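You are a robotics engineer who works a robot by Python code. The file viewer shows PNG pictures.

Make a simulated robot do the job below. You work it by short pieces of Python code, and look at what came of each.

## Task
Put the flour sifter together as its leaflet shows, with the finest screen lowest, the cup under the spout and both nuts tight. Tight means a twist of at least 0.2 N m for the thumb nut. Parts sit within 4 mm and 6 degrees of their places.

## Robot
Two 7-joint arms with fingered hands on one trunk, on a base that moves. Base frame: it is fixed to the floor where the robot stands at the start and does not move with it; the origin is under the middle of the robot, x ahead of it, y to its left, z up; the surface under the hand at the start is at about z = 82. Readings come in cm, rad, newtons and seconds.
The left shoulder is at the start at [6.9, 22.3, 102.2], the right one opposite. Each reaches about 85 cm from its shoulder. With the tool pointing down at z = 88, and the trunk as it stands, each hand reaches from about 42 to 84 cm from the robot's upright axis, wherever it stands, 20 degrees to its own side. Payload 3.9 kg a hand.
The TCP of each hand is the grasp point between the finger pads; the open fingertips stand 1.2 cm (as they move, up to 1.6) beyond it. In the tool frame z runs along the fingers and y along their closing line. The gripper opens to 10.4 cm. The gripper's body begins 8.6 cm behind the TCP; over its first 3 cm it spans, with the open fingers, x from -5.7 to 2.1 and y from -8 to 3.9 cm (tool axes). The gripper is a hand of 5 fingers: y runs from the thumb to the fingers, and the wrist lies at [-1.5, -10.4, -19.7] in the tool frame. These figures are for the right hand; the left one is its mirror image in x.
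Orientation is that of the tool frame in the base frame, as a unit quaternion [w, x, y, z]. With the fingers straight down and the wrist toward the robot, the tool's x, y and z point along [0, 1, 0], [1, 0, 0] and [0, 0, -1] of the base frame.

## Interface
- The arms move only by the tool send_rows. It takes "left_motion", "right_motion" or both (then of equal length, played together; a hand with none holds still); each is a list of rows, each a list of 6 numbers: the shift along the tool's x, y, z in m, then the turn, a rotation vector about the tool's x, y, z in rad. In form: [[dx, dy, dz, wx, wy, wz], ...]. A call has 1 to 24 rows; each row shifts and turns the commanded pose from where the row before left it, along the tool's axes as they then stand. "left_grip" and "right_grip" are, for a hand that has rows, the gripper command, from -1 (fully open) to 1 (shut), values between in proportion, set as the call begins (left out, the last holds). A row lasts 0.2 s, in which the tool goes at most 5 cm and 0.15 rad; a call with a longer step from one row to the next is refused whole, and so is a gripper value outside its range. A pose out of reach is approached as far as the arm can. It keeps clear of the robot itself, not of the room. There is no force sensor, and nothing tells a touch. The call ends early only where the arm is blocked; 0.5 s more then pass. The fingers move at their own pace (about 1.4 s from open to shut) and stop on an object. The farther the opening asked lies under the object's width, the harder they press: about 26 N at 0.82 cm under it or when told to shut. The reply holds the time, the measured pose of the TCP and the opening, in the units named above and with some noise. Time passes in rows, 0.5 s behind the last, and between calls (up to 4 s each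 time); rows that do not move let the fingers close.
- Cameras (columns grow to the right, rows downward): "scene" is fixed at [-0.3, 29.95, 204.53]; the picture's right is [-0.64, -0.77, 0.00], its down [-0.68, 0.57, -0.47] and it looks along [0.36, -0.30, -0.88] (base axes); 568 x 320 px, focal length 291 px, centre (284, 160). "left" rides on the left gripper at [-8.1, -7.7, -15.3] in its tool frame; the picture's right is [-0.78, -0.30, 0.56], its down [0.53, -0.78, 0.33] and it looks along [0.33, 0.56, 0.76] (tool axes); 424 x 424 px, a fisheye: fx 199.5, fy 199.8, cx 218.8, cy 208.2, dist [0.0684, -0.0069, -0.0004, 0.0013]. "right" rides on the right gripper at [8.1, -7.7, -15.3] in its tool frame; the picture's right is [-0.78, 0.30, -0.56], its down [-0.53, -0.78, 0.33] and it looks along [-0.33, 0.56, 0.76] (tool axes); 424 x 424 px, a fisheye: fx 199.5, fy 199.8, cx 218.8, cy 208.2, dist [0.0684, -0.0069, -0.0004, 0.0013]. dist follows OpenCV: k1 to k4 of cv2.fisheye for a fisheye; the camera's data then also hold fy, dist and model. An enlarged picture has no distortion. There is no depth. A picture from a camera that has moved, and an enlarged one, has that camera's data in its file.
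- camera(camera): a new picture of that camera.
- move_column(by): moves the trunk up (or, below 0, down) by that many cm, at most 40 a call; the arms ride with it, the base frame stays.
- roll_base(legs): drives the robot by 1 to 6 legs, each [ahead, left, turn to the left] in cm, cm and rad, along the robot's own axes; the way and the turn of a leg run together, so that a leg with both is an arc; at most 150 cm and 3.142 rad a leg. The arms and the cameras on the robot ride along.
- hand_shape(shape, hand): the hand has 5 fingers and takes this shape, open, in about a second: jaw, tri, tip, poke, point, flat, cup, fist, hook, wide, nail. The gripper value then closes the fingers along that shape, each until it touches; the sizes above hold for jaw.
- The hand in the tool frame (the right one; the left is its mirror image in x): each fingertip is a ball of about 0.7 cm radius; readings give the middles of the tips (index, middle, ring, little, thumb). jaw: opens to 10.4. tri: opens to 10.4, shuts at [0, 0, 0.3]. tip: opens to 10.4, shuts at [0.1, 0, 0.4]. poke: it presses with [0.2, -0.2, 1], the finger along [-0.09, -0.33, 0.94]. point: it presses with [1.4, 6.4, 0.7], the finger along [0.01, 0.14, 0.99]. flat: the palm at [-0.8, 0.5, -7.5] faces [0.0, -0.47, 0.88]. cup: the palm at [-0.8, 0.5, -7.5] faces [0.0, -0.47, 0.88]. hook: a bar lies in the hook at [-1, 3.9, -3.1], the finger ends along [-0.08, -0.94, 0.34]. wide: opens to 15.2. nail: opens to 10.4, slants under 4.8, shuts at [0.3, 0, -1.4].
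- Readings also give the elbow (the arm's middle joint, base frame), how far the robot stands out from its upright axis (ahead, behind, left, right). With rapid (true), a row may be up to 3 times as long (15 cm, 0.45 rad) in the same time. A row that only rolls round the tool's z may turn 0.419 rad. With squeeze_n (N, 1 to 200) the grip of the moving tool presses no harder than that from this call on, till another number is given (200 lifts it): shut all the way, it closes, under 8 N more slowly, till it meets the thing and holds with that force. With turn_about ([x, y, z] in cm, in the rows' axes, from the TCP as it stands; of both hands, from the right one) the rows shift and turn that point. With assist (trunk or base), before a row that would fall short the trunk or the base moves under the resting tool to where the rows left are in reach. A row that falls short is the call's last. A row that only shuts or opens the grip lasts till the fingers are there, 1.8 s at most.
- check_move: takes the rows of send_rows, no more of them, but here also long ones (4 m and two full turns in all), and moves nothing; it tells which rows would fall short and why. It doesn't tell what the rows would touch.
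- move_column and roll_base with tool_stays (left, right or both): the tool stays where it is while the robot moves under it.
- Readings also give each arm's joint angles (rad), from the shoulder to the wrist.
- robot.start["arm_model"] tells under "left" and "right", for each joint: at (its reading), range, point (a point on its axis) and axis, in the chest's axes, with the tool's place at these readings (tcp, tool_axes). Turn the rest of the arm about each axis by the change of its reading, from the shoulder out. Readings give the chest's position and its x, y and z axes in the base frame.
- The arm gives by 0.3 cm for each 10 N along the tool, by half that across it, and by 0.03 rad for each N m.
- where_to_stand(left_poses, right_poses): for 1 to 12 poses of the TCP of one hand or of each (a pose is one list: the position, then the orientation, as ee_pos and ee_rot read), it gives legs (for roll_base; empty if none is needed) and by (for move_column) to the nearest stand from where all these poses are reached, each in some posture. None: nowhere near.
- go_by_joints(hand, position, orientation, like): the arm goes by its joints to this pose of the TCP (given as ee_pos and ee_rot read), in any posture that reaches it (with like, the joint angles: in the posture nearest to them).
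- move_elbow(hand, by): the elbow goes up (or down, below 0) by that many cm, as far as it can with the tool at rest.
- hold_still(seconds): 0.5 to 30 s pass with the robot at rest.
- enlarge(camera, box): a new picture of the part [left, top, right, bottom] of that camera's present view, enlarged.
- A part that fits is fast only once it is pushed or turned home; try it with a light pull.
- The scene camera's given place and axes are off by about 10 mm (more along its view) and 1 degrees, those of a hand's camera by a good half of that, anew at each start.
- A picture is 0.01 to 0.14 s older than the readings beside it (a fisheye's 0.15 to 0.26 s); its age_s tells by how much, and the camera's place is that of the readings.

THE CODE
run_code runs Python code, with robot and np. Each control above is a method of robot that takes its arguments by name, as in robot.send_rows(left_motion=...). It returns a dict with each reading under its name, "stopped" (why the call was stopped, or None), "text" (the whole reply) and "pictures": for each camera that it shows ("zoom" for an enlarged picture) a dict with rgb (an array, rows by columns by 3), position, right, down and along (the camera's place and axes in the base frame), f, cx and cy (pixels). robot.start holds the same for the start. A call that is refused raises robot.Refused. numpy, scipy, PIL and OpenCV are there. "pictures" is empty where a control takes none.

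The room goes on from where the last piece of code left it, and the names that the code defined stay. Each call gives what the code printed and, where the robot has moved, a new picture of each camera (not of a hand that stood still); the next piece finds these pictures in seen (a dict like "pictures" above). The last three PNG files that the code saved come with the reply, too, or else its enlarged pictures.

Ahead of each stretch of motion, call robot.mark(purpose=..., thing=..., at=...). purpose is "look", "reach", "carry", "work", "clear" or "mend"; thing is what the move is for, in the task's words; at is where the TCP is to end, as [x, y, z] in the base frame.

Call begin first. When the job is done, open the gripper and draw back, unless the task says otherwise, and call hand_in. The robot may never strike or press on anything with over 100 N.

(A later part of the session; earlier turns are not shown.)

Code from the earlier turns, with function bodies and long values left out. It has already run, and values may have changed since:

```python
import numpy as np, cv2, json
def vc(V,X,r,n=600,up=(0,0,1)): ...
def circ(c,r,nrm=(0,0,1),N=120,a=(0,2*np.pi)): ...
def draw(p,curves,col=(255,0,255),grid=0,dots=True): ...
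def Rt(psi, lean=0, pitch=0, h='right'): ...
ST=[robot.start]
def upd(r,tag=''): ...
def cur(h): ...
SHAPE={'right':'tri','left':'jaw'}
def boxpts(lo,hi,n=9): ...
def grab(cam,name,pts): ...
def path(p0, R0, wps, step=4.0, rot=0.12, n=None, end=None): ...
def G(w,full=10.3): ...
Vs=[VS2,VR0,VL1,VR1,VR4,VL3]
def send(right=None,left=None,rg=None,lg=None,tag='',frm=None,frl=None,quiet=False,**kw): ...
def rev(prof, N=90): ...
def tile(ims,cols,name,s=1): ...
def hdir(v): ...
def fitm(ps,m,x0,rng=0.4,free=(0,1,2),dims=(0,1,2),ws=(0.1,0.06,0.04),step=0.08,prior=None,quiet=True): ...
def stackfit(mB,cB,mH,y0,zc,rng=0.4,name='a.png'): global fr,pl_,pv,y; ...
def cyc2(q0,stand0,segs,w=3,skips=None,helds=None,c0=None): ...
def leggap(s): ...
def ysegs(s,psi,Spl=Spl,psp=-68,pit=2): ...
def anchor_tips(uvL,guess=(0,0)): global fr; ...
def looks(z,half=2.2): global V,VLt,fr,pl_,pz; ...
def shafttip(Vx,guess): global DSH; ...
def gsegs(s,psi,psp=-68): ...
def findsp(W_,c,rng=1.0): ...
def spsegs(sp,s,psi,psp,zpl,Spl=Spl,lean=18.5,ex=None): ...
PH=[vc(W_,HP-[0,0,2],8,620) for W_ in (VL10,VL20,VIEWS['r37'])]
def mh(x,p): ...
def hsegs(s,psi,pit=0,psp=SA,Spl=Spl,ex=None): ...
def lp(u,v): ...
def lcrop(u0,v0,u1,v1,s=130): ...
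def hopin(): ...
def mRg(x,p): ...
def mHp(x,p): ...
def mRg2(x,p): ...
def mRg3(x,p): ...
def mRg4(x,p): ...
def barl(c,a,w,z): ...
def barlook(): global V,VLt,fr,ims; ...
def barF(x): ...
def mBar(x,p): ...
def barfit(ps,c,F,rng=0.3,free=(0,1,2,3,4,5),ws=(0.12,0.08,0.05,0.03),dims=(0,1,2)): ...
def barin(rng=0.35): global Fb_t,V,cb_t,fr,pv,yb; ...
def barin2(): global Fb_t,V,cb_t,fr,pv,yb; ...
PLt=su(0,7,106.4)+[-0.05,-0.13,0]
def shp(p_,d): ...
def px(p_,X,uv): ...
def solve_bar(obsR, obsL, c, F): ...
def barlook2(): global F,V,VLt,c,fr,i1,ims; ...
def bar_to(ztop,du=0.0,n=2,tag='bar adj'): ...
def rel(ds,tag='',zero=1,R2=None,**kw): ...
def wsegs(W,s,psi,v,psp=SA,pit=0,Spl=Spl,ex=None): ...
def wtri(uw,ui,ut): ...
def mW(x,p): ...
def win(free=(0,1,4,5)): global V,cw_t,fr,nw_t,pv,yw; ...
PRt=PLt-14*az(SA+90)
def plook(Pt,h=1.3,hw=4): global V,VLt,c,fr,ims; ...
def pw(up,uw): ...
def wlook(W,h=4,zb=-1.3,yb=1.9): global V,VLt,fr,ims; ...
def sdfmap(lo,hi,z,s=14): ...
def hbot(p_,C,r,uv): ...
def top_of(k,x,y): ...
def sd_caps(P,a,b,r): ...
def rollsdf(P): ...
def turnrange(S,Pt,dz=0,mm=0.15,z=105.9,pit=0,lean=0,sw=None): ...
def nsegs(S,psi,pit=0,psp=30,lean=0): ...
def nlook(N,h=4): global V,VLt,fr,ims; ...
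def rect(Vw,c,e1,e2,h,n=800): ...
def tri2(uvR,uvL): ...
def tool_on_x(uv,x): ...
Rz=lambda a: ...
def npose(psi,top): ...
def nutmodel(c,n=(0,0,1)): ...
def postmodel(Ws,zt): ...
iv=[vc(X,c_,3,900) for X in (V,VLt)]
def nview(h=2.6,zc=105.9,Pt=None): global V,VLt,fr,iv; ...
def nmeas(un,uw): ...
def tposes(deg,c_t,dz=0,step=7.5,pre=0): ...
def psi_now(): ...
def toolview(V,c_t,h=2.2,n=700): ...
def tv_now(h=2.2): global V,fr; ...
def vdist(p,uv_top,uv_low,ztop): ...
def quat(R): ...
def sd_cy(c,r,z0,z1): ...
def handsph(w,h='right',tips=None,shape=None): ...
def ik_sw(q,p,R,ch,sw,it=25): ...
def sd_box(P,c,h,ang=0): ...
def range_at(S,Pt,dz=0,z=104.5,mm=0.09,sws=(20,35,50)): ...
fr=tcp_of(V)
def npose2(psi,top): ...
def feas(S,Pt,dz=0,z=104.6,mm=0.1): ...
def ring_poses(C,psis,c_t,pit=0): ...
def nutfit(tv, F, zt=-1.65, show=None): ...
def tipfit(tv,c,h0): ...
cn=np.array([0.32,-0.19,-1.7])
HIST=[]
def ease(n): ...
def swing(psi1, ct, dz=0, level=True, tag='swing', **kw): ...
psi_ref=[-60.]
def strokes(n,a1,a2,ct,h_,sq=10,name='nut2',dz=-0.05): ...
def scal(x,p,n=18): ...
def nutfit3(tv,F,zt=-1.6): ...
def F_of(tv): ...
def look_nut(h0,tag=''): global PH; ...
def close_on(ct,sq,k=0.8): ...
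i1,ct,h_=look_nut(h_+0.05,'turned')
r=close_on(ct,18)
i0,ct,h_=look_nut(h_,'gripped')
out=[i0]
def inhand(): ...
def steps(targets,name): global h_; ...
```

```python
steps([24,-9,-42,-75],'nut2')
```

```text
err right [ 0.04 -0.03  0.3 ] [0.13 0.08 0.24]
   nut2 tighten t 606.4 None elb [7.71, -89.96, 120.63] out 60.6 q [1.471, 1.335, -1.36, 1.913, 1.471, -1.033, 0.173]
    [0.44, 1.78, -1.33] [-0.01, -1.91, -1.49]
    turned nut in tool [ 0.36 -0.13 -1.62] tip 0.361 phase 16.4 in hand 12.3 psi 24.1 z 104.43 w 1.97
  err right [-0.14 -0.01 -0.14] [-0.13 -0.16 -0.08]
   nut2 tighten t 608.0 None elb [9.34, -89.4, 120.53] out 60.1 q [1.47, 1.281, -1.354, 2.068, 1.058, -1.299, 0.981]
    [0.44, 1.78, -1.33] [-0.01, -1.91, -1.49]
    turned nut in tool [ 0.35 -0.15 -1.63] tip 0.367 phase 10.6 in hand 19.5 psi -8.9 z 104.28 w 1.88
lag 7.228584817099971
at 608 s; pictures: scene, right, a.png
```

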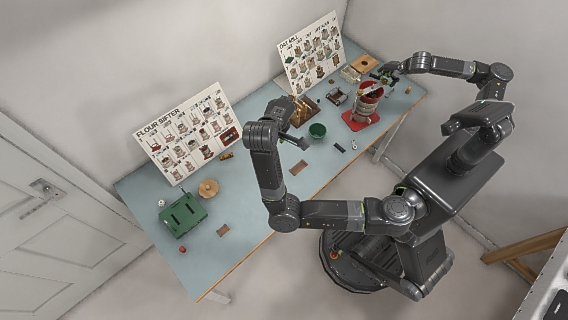

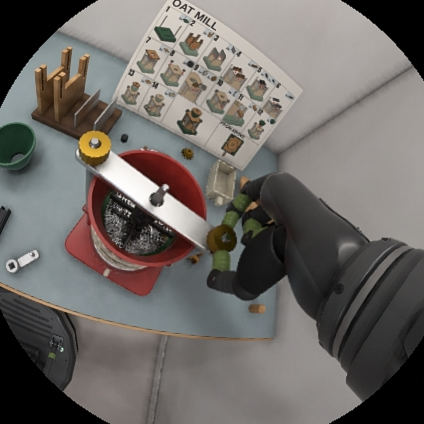

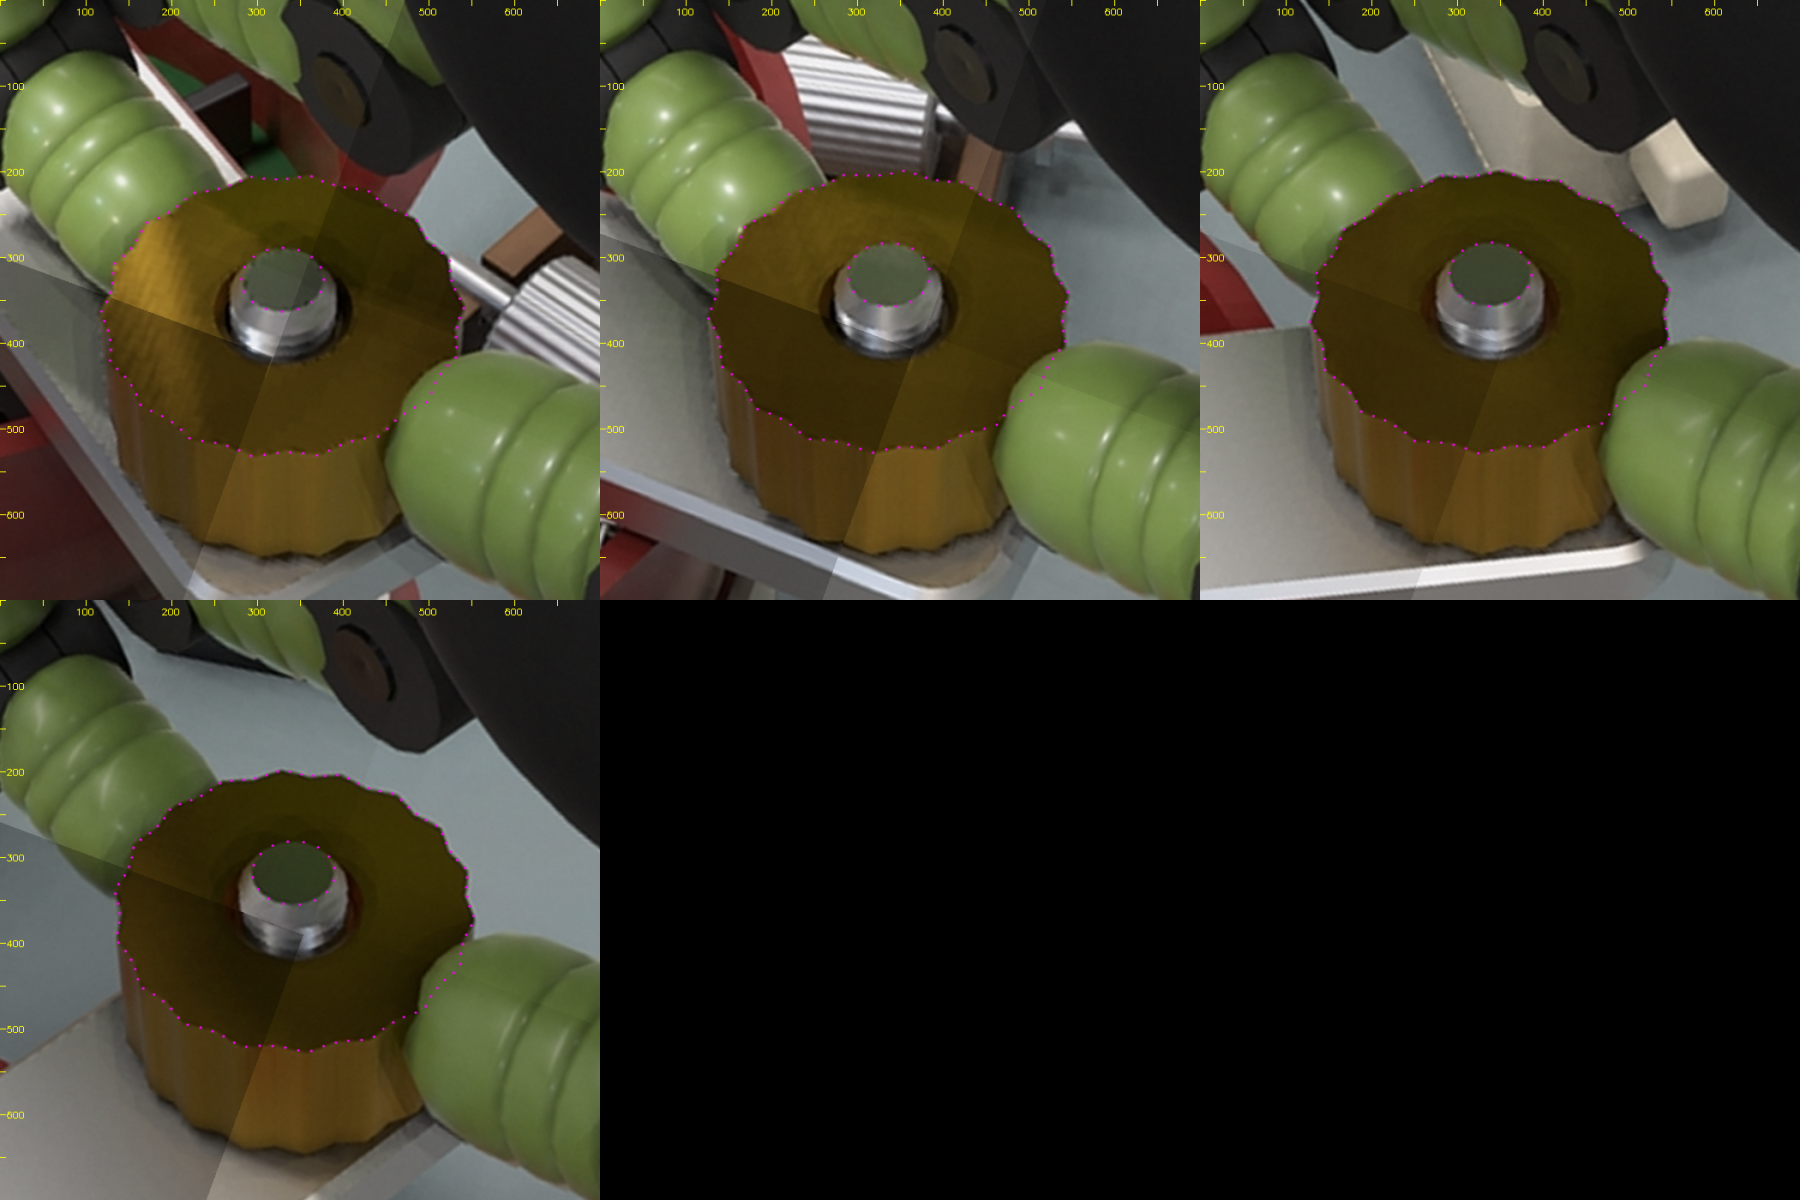

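```python
def fine(n,name,d=8,**kw):
    global h_
    for k in range(n):
        b=HIST[-1][4]; p,R=cur('right'); C=p+R@cn; ps=[(C+Rz(-d*f)@(p-C),Rz(-d*f)@R) for f in (0.5,1,1,1)]
        r=send(right=ps,frm=(p,R),tag=name+' tighten',quiet=True,**kw); psi_ref[0]-=d; print('   ',r['right_fingertips'][0],r['right_fingertips'][4])
        i_,ct,h_=look_nut(h_,'fine'); out.append(i_); print('    nut turned %.1f of %d'%((b-HIST[-1][4]+5)%20-5,d))
    tile([cv2.resize(i,(600,600),interpolation=cv2.INTER_AREA) for i in out[-3:]],3,'a.png')
fine(2,'nut2')
```

```text
err right [ 0.01 -0.07  0.02] [ 0.09 -0.11  0.25]
    [0.43, 1.78, -1.28] [-0.01, -1.91, -1.49]
    fine nut in tool [ 0.45 -0.18 -1.67] tip 0.370 phase 5.3 in hand 2.1 psi -16.8 z 104.3 w 1.88
    nut turned 5.3 of 8
  err right [-0.06  0.06  0.05] [-0.04  0.08 -0.17]
    [0.43, 1.78, -1.28] [0.13, -1.94, -1.51]
    fine nut in tool [ 0.47 -0.18 -1.66] tip 0.370 phase 16.9 in hand 2.0 psi -25.1 z 104.35 w 1.88
    nut turned 8.3 of 8
at 610 s; pictures: scene, right, a.png
```

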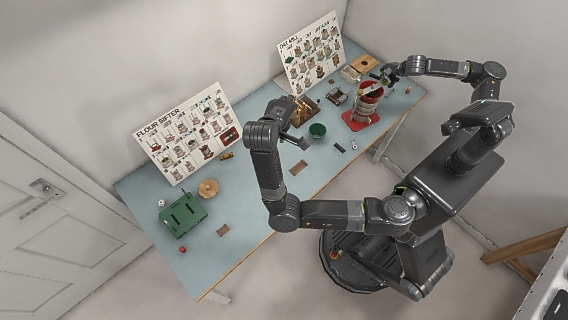

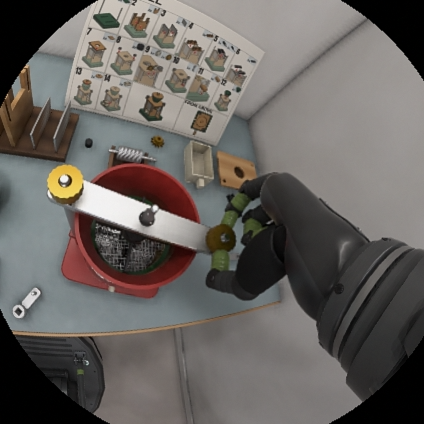

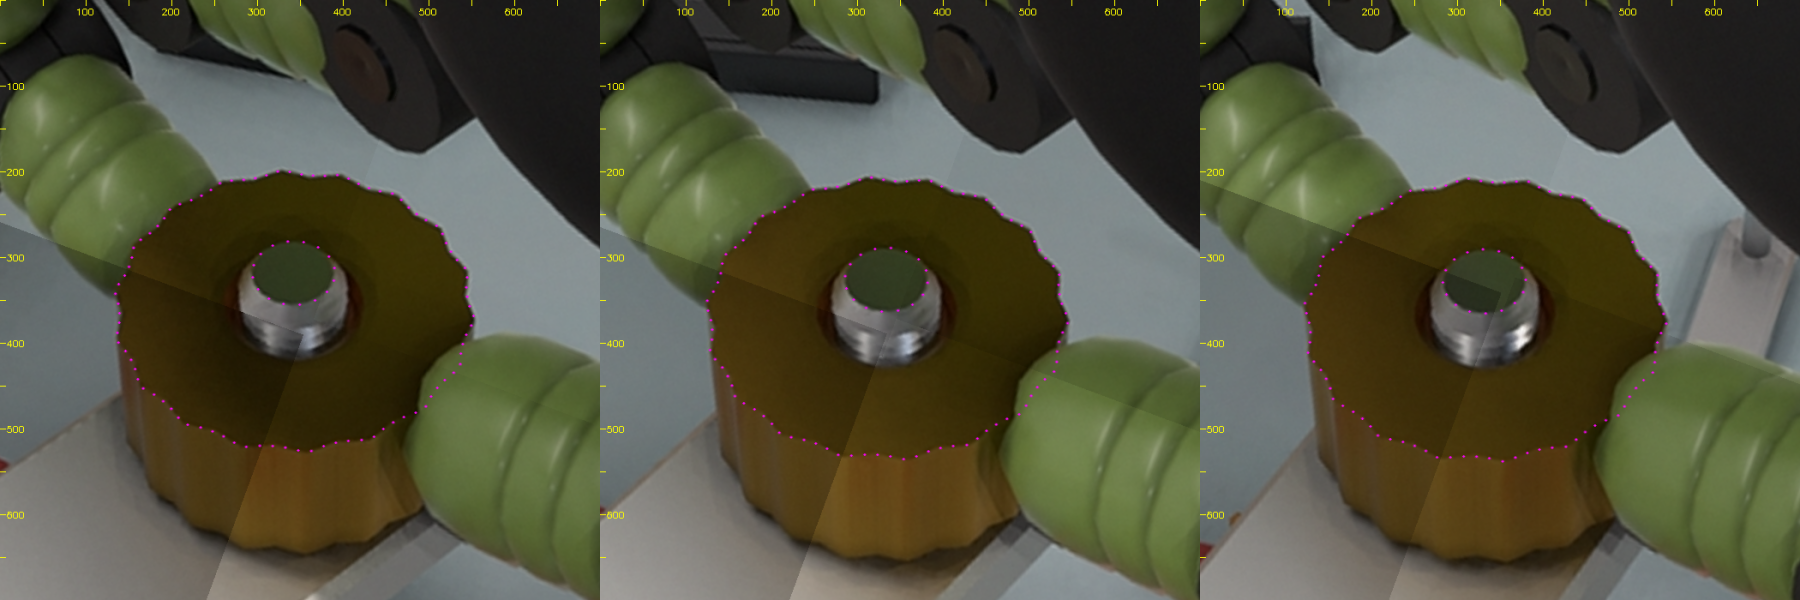

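```python
def posts_now(show=True):
    global Vs
    Vs=grab('right','tmp',np.vstack([boxpts(PLt-[5,5,3],PLt+[6,4,1],4),boxpts(PRt-[3,3,2],PRt+[3,3,1],3)]))
    a=vc(Vs,PLt-[0,0,0.4],5,800); b=vc(Vs,PRt-[0,0,0.4],5,800); tile([draw(a,[PLt[None]],grid=50),draw(b,[PRt[None]],grid=50)],2,'a.png'); return a,b
a,b=posts_now()
```

```text
at 610 s; pictures: a.png
```

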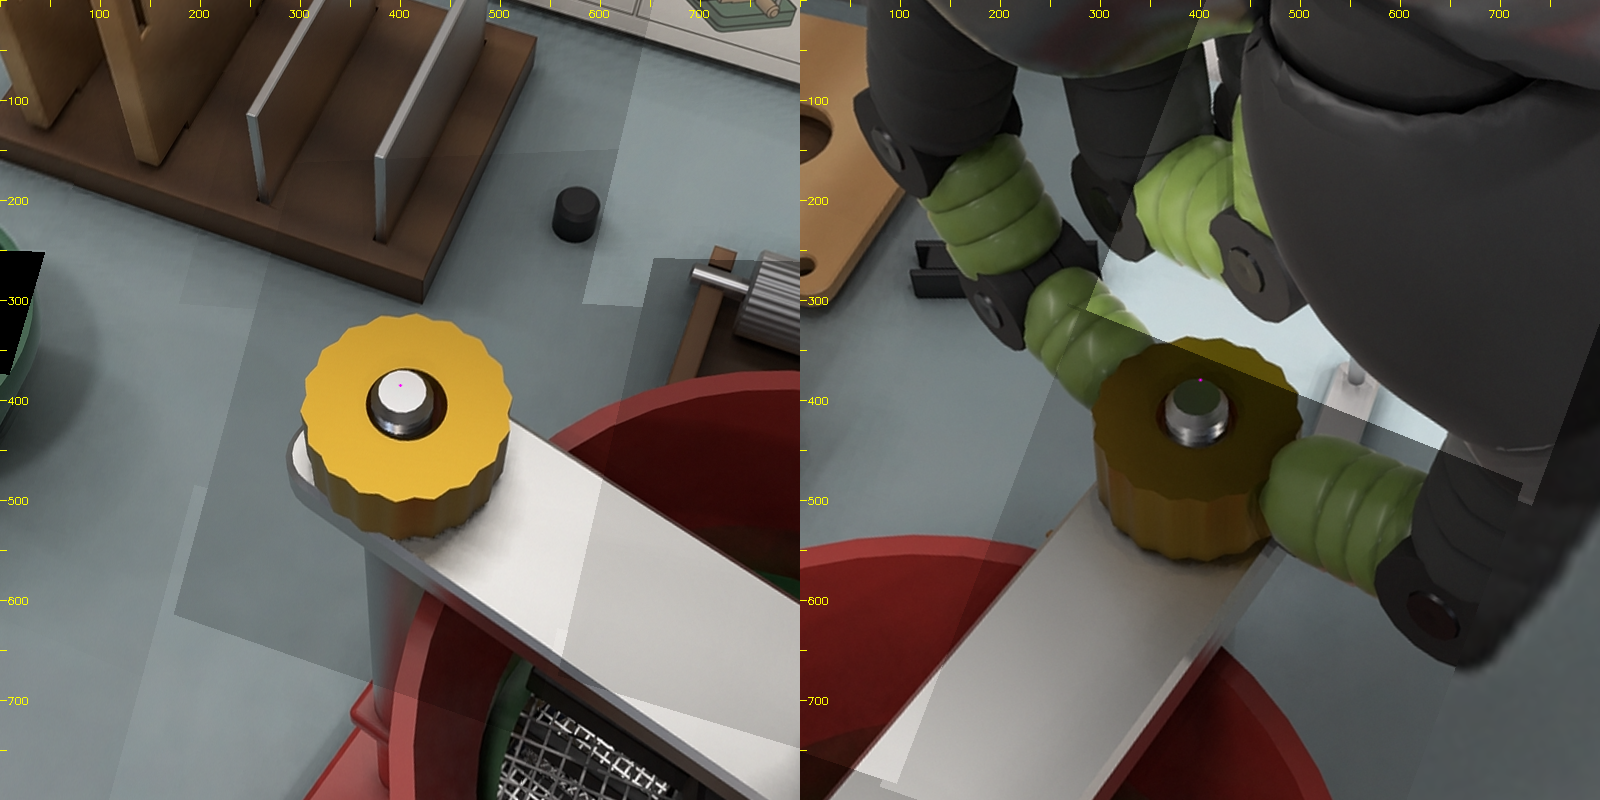

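```python
def fine(n,name,d=8,stop=0.3,**kw):
    global h_
    for k in range(n):
        b=HIST[-1][4]; p,R=cur('right'); C=p+R@cn; m=int(np.ceil(d/5)); ps=[(C+Rz(-d*f)@(p-C),Rz(-d*f)@R) for f in list(np.arange(1,m+1)/m)+[1,1]]
        r=send(right=ps,frm=(p,R),tag=name+' tighten',quiet=True,**kw); psi_ref[0]-=d; print('   ',r['right_fingertips'][0],r['right_fingertips'][4])
        i_,ct,h_=look_nut(h_,'fine'); out.append(i_); t=(b-HIST[-1][4]+3)%20-3; print('    nut turned %.1f of %d'%(t,d))
        if t<stop*d or r['stopped']: break
    tile([cv2.resize(i,(600,600),interpolation=cv2.INTER_AREA) for i in out[-3:]],3,'a.png')
fine(3,'nut2',d=14)
```

```text
err right [-0.14 -0.07  0.02] [-0.07  0.17  0.34]
    [0.43, 1.78, -1.28] [0.09, -1.8, -1.47]
    fine nut in tool [ 0.44 -0.17 -1.64] tip 0.371 phase 5.3 in hand 4.1 psi -38.8 z 104.37 w 1.87
    nut turned 11.6 of 14
  err right [-0.16 -0.08 -0.06] [-0.26 -0.01 -0.39]
    [0.43, 1.57, -1.28] [0.09, -1.8, -1.47]
    fine nut in tool [ 0.71 -0.18 -1.63] tip 0.373 phase 3.4 in hand 16.4 psi -53.1 z 104.31 w 1.89
    nut turned 1.9 of 14
at 612 s; pictures: scene, right, a.png
```

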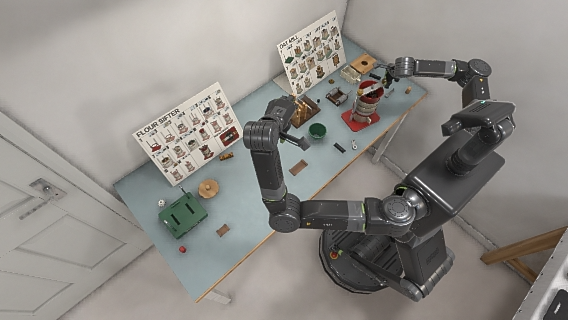

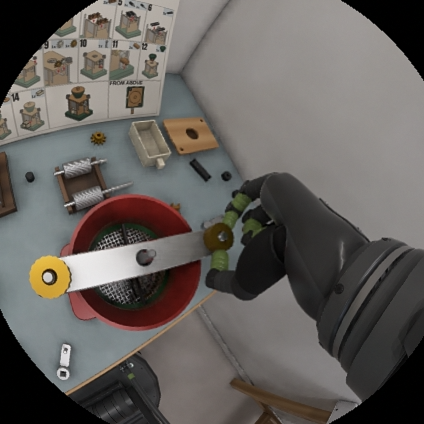

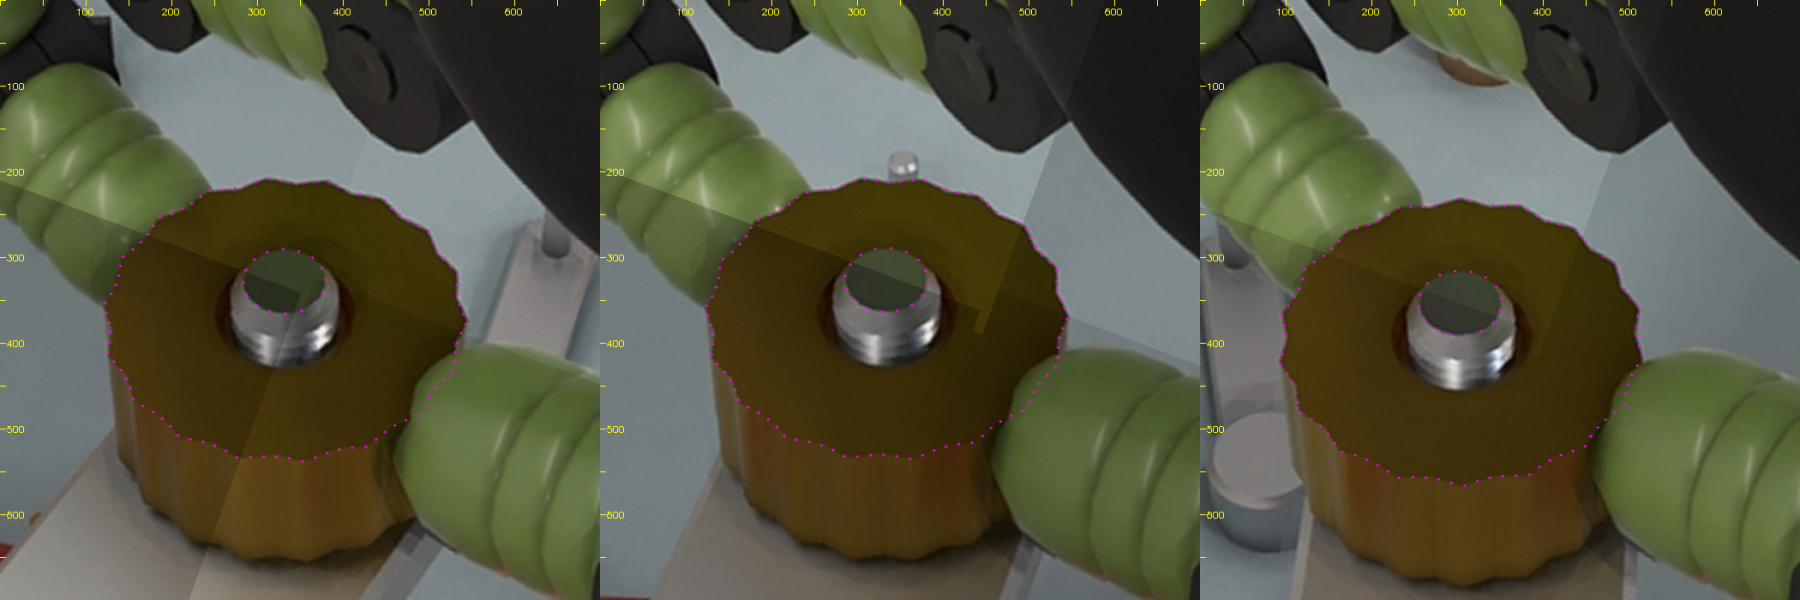

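```python
pic0=robot.camera(camera='right')['pictures']['right']; Vb=grab('right','tmpb',np.array([[70,-85,82.],[60,-65,82],[66,-45,82],[75,-75,90]])); Rb=cur('right')[1]
r=upd(robot.send_rows(right_motion=[[0]*6]*2,right_grip=float(G(3.5))),'grip'); _,ct,h_=look_nut(h_,'open')
Va=grab('right','tmpa',np.array([[70,-85,82.],[60,-65,82],[66,-45,82],[75,-75,90]]))
# spring-back of the hand from the shift of far things in the hand camera
pic1=robot.camera(camera='right')['pictures']['right']
g0=cv2.cvtColor(pic0['rgb'],cv2.COLOR_RGB2GRAY); g1=cv2.cvtColor(pic1['rgb'],cv2.COLOR_RGB2GRAY)
mask=np.zeros_like(g0); mask[30:165,30:190]=255
pts=cv2.goodFeaturesToTrack(g0,80,0.02,4,mask=mask); p1,st,_=cv2.calcOpticalFlowPyrLK(g0,g1,pts,None,winSize=(15,15)); d=(p1-pts)[st[:,0]==1][:,0]; print('shift px',np.median(d,0),'= deg',np.degrees(np.median(d,0)/199.5))
r=swing(20,ct,tag='nut2 back'); _,ct,h_=look_nut(h_,'back')
r=close_on(ct,40,k=0.6); i0,ct,h_=look_nut(h_,'gripped'); out=[i0]; tile(out,1,'a.png')
```

```text
open nut in tool [ 0.24 -0.24 -1.68] tip 0.382 phase 4.4 in hand 17.8 psi -53.4 z 104.18 w 3.59
shift px [-0.22160721  0.49254227] = deg [-0.0636449  0.1414566]
  err right [-0.03 -0.12  0.11] [ 0.07  0.09 -0.05]
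   nut2 back t 616.3 None elb [7.77, -90.17, 120.17] out 60.7 q [1.375, 1.335, -1.248, 1.944, 1.4, -1.075, 0.284]
    back nut in tool [ 0.28 -0.03 -1.64] tip 0.384 phase 4.3 in hand 4.4 psi 19.9 z 104.27 w 3.59
   closed 1.99 [0.3, 1.66, -1.27] [0.18, -1.95, -1.5]
    gripped nut in tool [ 0.23 -0.13 -1.65] tip 0.370 phase 4.1 in hand 4.1 psi 20.0 z 104.4 w 1.99
at 618 s; pictures: scene, right, a.png
```

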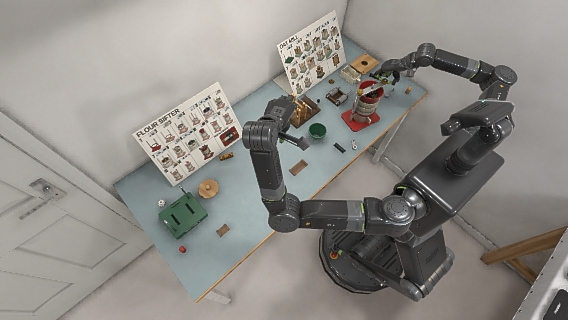

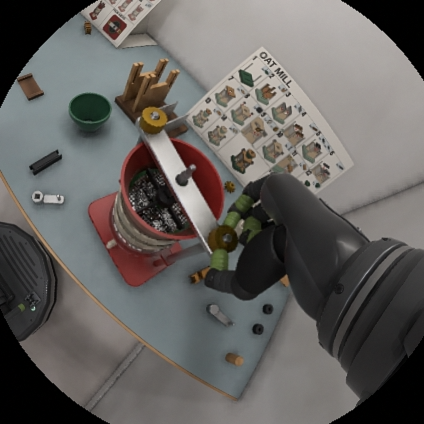

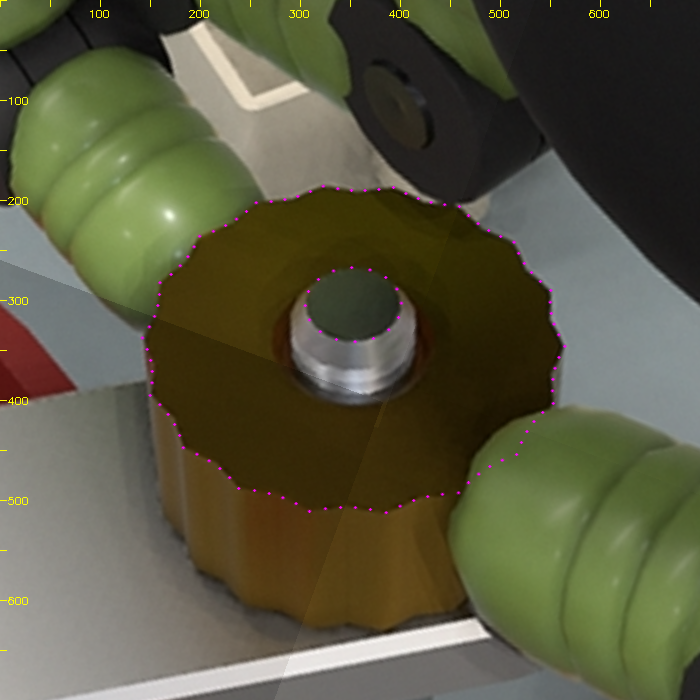

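```python
r=upd(robot.send_rows(right_motion=[[0]*6],right_grip=float(G(3.6))),'grip')
p,R=cur('right'); C2=p+R@np.array([0.28,-0.1,-1.65]); print(C2)
Rq=Rt(28); cnT=np.array([0.03,0.0,-0.15]); pT=C2-Rq@cnT
robot.mark(purpose='reach',thing='thumb nut',at=[float(x) for x in pT])
r=send(right=path(p,R,[(p+[0,0,2],R),(pT+[0,0,2.8],Rq)],step=1.4),tag='rise')
r=upd(robot.hand_shape(shape='tri',hand='right'),'tri'); SHAPE['right']='tri'
r=rel([[0,0,0]]*2+[[0,0,-0.3],[0,0,-0.7],[0,0,-1.1],[0,0,-1.3]],'tri hover',zero=2,rg=G(3.7))
cnN=cn.copy(); cn=cnT+[0,0,1.5]
def nutfit(tv,F,zt=-1.65,show=None):
    x0=F[0]+F[1]@cn
    x=fitm([tv],rev([(0.515,0),(1.295,0)],N=400),x0,rng=0.45,free=(0,1),dims=(0,1),step=0.04,ws=(0.08,0.05,0.04))
    return x[:3],(x[:3]-F[0])@F[1]
i0,ct,h_=look_nut(h_,'hover'); T0=PRt.copy(); nview(h=3.2,zc=106.3); tile([cv2.resize(i0,(900,900)),draw(iv[1],[],grid=50)],2,'a.png')
```

```text
[ 42.9250603  -69.51011502 105.9004091 ]
t 621.3 stopped None base [-2.49, -36.32, 0.001] chest [-5.52, -36.1, 121.62]
  right [43.21, -69.49, 108.46] [0.002, 0.513, 0.858, 0.0] w 3.65 q [1.44, 1.31, -1.18, 1.88, 1.56, -1.17, 0.07] elb [8.37, -89.53, 120.77] sw 79
  err right [ 0.27  0.05 -0.09] [-0.12 -0.2   0.25]
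t 625.2 stopped None base [-2.49, -36.32, 0.001] chest [-5.52, -36.1, 121.63]
  right [43.1, -69.42, 107.22] [0.002, 0.513, 0.858, 0.0] w 3.83 q [1.41, 1.32, -1.19, 1.89, 1.54, -1.14, 0.08] elb [8.45, -89.86, 120.86] sw 81
  err right [-0.12  0.07  0.06] [0. 0. 0.]
[[0.93, 2.57, 0.42], [-0.88, 2.66, 0.35], [-2.46, -0.67, -5.52], [-3.59, -0.83, -6.25], [-0.01, -2.58, 0.36]]
    hover nut in tool [ 0.08 -0.07  1.23] tip 0.391 phase 3.9 in hand 15.8 psi 28.1 z 107.22 w 3.83
at 625 s; pictures: scene, right, a.png
```

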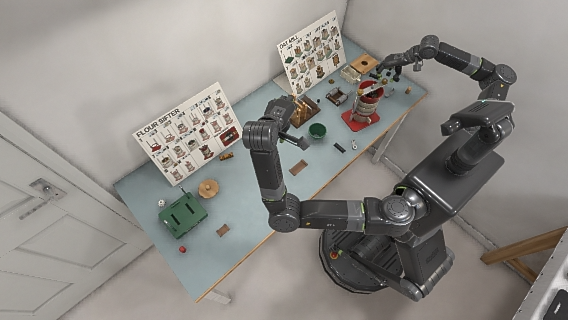

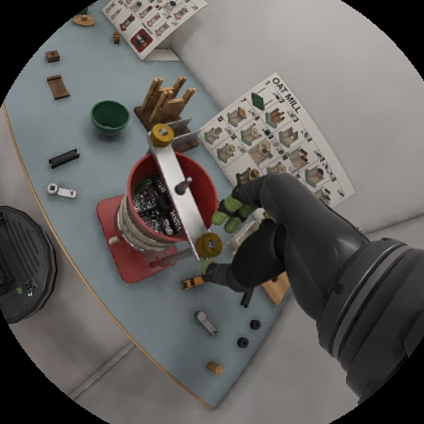

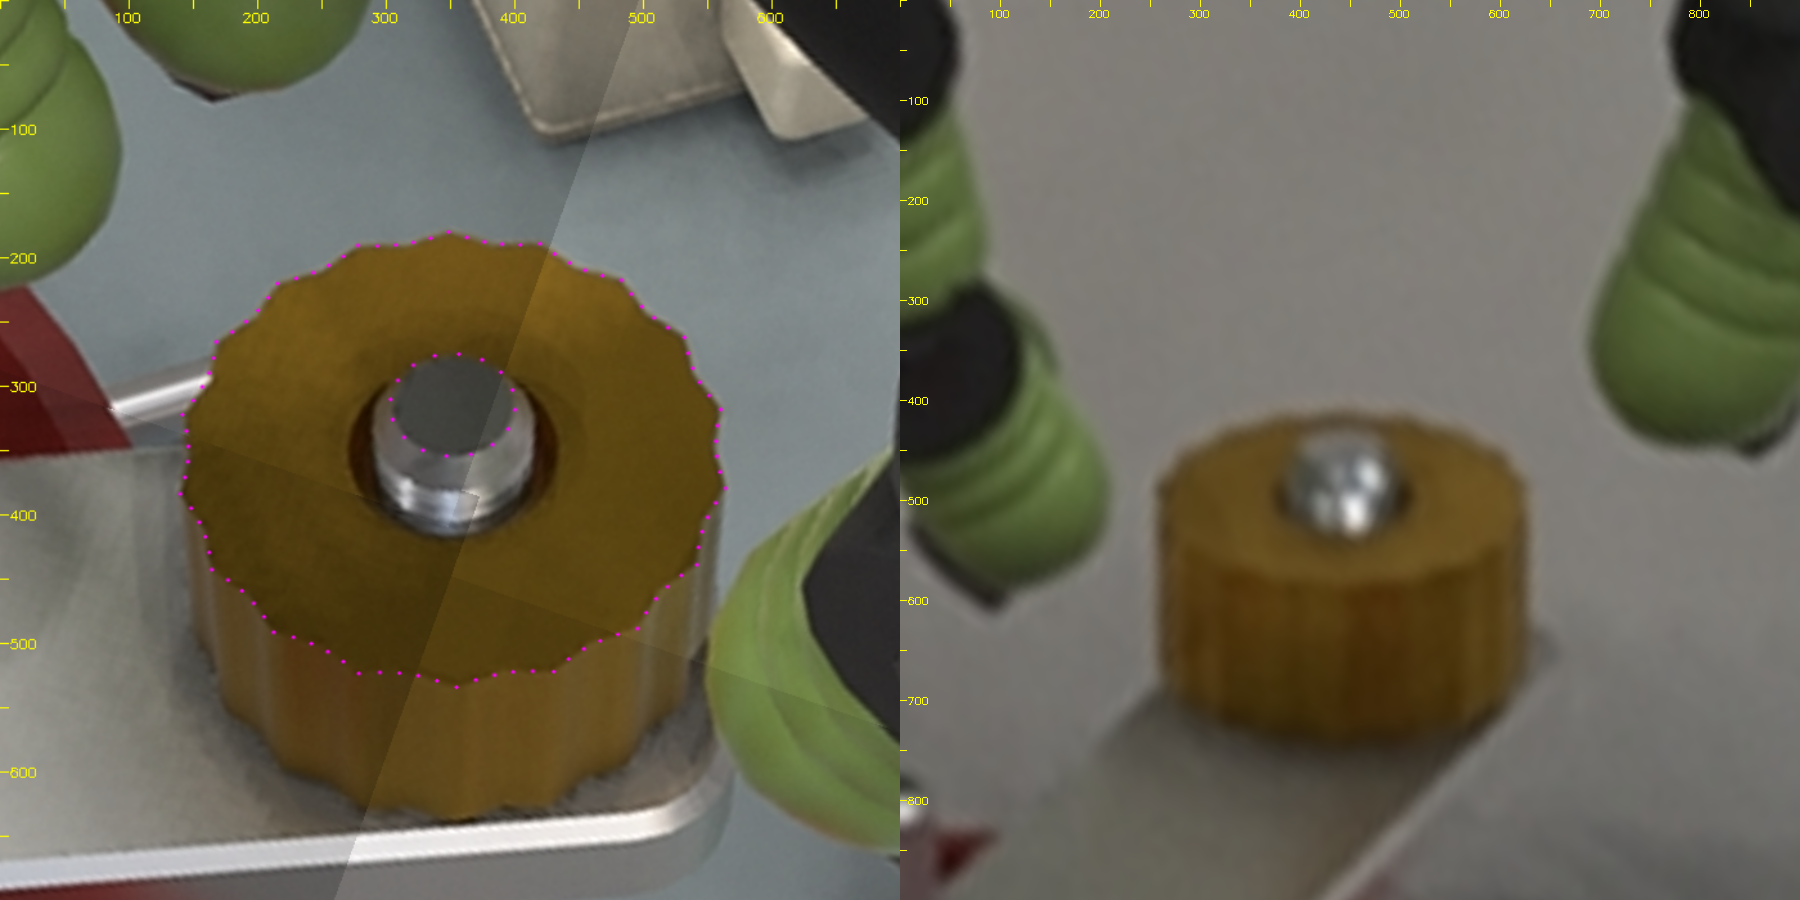

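```python
robot.mark(purpose='work',thing='thumb nut',at=[float(x) for x in pT])
cn=np.array([0.03,0.03,-0.12]); p,R=cur('right'); C=p+R@ct; Rq=Rt(16)
ps=path(p,R,[(C-Rq@cn+[0,0,0.6],Rt(18)),(C-Rq@cn,Rq)],step=0.4,rot=0.08); ps+=ps[-1:]*2
r=send(right=ps,frm=(p,R),tag='tri down'); psi_ref[0]=16
i0,ct,h_=look_nut(h_,'down')
r=close_on(ct,22,k=0.6); print(r['right_fingertips']); i1,ct,h_=look_nut(h_,'gripped'); out=[i1]
nview(h=3.2,zc=105.8); tile([cv2.resize(i1,(900,900)),draw(iv[1],[],grid=50)],2,'a.png')
```

```text
t 626.9 stopped None base [-2.49, -36.32, 0.001] chest [-5.53, -36.1, 121.62]
  right [42.99, -69.47, 105.74] [0.0, 0.6, 0.8, 0.0] w 3.83 q [1.39, 1.32, -1.21, 1.97, 1.36, -1.14, 0.39] elb [8.06, -89.84, 120.33] sw 82
  err right [ 0.01 -0.05 -0.13] [0.   0.   0.26]
    down nut in tool [-0.04 -0.06 -0.13] tip 0.385 phase 4.2 in hand 8.0 psi 16.2 z 105.74 w 3.83
   closed 1.91 [0.86, 1.71, 0.4] [0.02, -1.79, 0.14]
[[0.86, 1.71, 0.4], [-0.76, 1.62, 0.45], [-2.51, -0.65, -6.52], [-3.66, -0.56, -6.93], [0.02, -1.79, 0.14]]
    gripped nut in tool [ 0.01 -0.   -0.05] tip 0.370 phase 4.3 in hand 8.1 psi 16.2 z 105.86 w 1.91
at 629 s; pictures: scene, right, a.png
```

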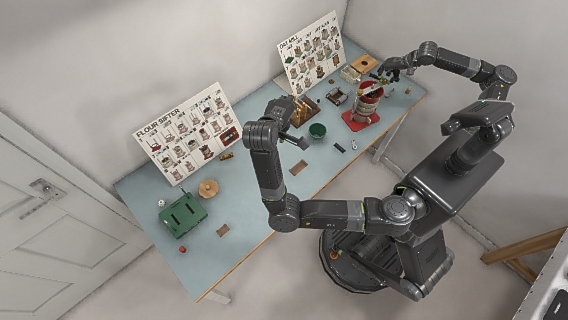

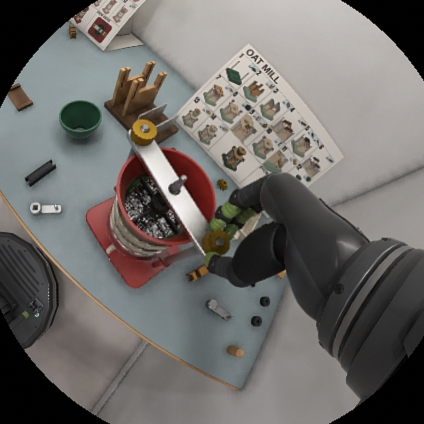

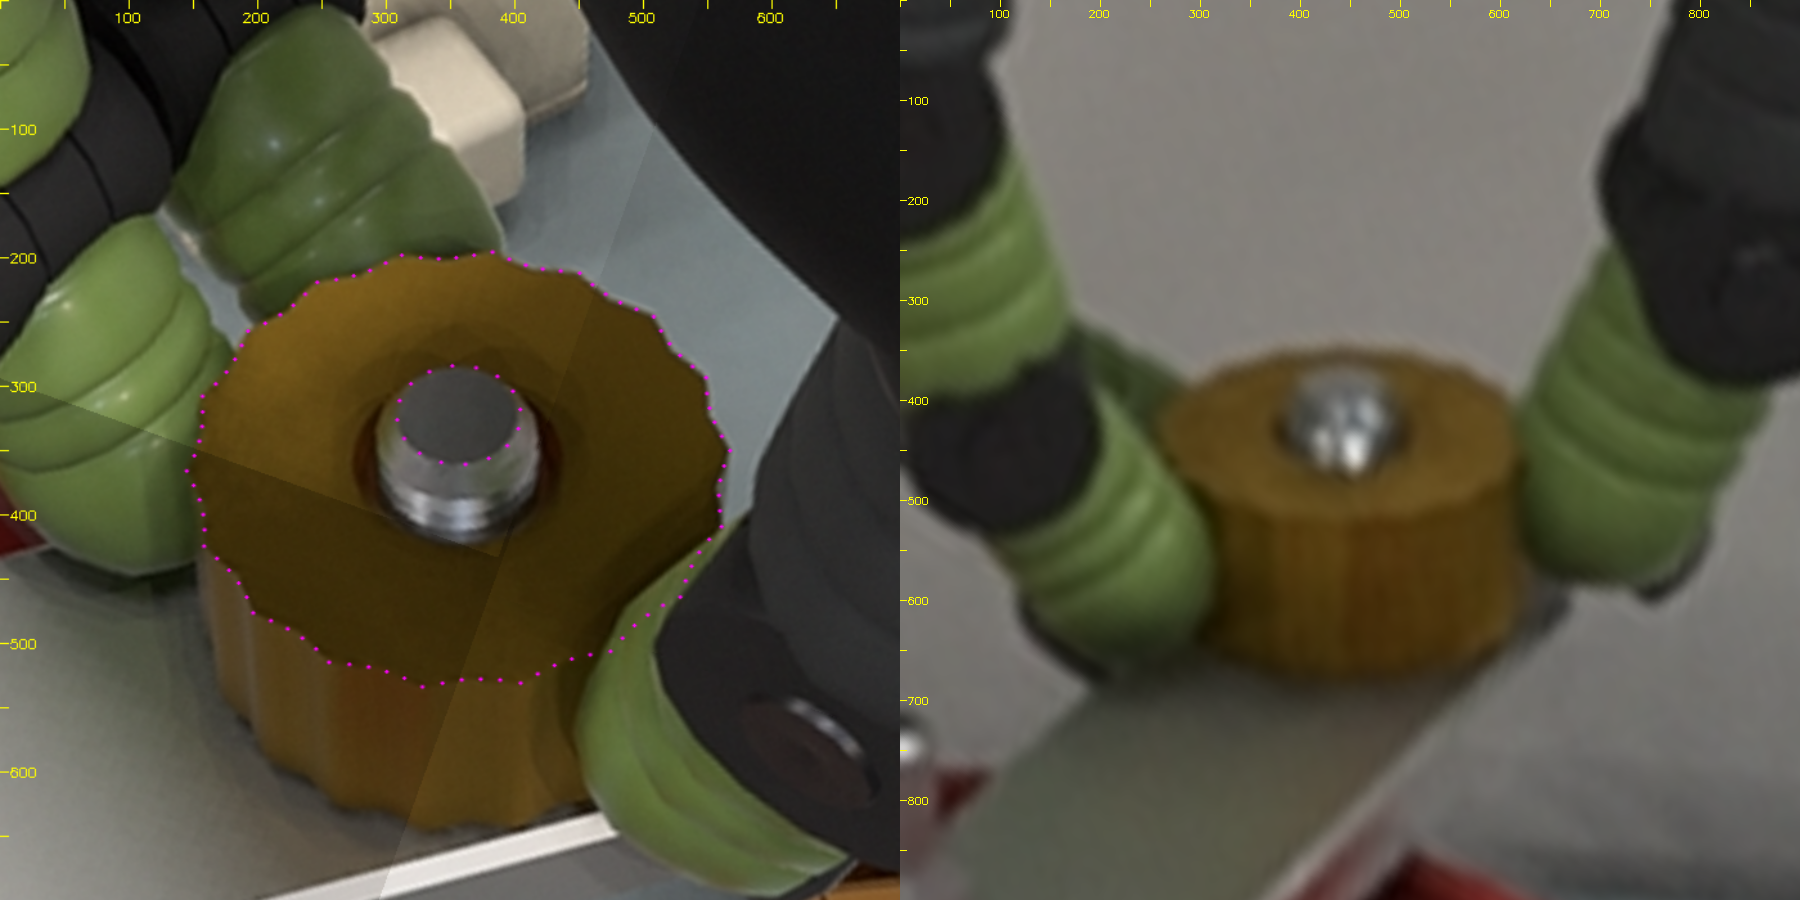

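```python
def other_post(Pt):
    Vs=grab('right','tmp2',boxpts(Pt-[2.5,2.5,1.5],Pt+[2.5,2.5,0.5],3)); a=vc(Vs,Pt-[0,0,0.3],3,700)
    x=fitm([a],rev([(0.515,0),(1.295,0)],N=400),np.r_[Pt[:2],106.0],rng=1.2,free=(0,1),dims=(0,1),step=0.06,ws=(0.08,0.05)); return x[:3]
def tighten(n,name,Po,d=12,stop=0.25):
    global h_
    o0=other_post(Po); a_cmd=0; a0=HIST[-1][5]; tot=0
    for k in range(n):
        b=HIST[-1][4]; p,R=cur('right'); C=p+R@cn; m=int(np.ceil(d/4)); ps=[(C+Rz(-d*f)@(p-C),Rz(-d*f)@R) for f in list(np.arange(1,m+1)/m)+[1,1]]
        r=send(right=ps,frm=(p,R),tag=name+' tighten',quiet=True); psi_ref[0]-=d; a_cmd+=d; print('   ',r['right_fingertips'][0],r['right_fingertips'][1],r['right_fingertips'][4])
        i_,ct,h_=look_nut(h_,'fine'); out.append(i_); t=(b-HIST[-1][4]+3)%20-3; tot+=t; o=other_post(Po)-o0
        print('    nut turned %.1f of %d, total %.1f; wrist short by %.2f deg; other post moved'%(t,d,tot,HIST[-1][5]-(a0-a_cmd)),np.round(o[:2],2))
        if (t<stop*d and k>0) or r['stopped'] or np.linalg.norm(o[:2])>0.5: break
    tile([cv2.resize(i,(600,600),interpolation=cv2.INTER_AREA) for i in out[-3:]],3,'a.png')
tighten(3,'nut2',PLt)
```

```text
err right [0.05 0.23 0.04] [-0.07  0.24 -0.29]
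    [0.96, 1.46, 0.48] [-0.86, 1.59, 0.35] [-0.06, -1.66, 0.16]
    fine nut in tool [-0.09  0.02 -0.06] tip 0.367 phase 4.3 in hand 0.3 psi 4.0 z 105.9 w 1.8
    nut turned 0.0 of 12, total 0.0; wrist short by -0.26 deg; other post moved [0.02 0.03]
  err right [ 0.01  0.04 -0.11] [ 0.14 -0.18  0.08]
    [1.02, 1.39, 0.37] [-0.86, 1.59, 0.35] [-0.37, -1.7, 0.16]
    fine nut in tool [-0.11  0.02 -0.09] tip 0.369 phase 3.4 in hand 11.6 psi -8.1 z 105.79 w 1.65
    nut turned 0.9 of 12, total 0.9; wrist short by -0.37 deg; other post moved [-0.11  0.  ]
at 632 s; pictures: scene, right, a.png
```

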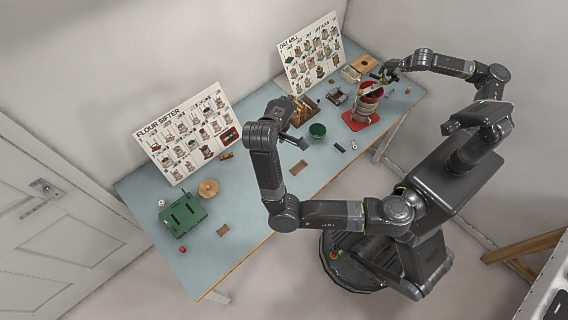

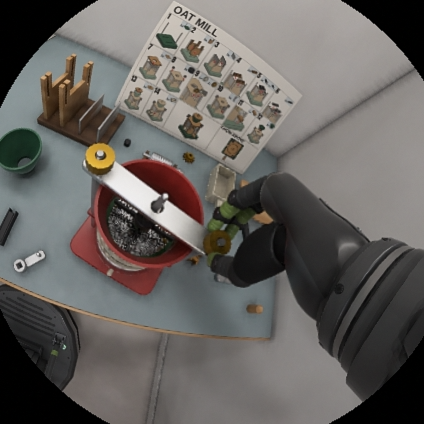

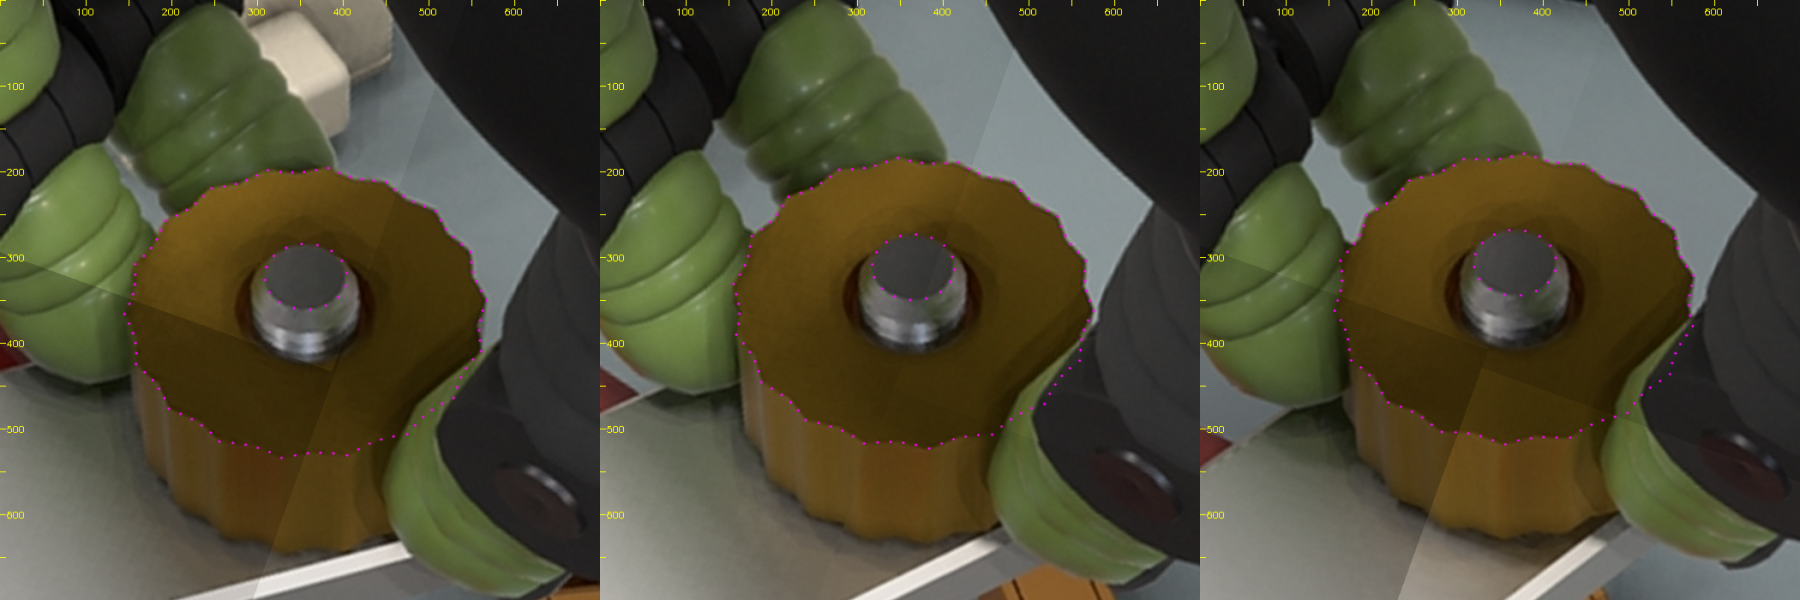

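```python
tighten(2,'nut2',PLt,d=10,stop=-1)
```

```text
err right [ 0.04 -0.01 -0.01] [ 0.24 -0.11  0.39]
    [0.91, 1.48, 0.26] [-0.85, 1.59, 0.38] [-0.16, -1.63, 0.13]
    fine nut in tool [-0.13  0.01 -0.04] tip 0.367 phase 0.5 in hand 18.1 psi -17.6 z 105.78 w 1.77
    nut turned 3.0 of 10, total 3.0; wrist short by 0.54 deg; other post moved [-0.11 -0.08]
  err right [ 0.08 -0.21  0.24] [-0.43 -0.11 -0.84]
    [0.69, 0.85, 0.37] [-1.05, 0.43, 0.11] [1.21, 0.42, -0.39]
    fine nut in tool [ 0.04 -0.32 -0.11] tip 0.551 phase 13.3 in hand 1.5 psi -28.2 z 106.02 w 0.55
    nut turned 7.2 of 10, total 10.2; wrist short by -0.08 deg; other post moved [-0.81  0.13]
at 635 s; pictures: scene, right, a.png
```

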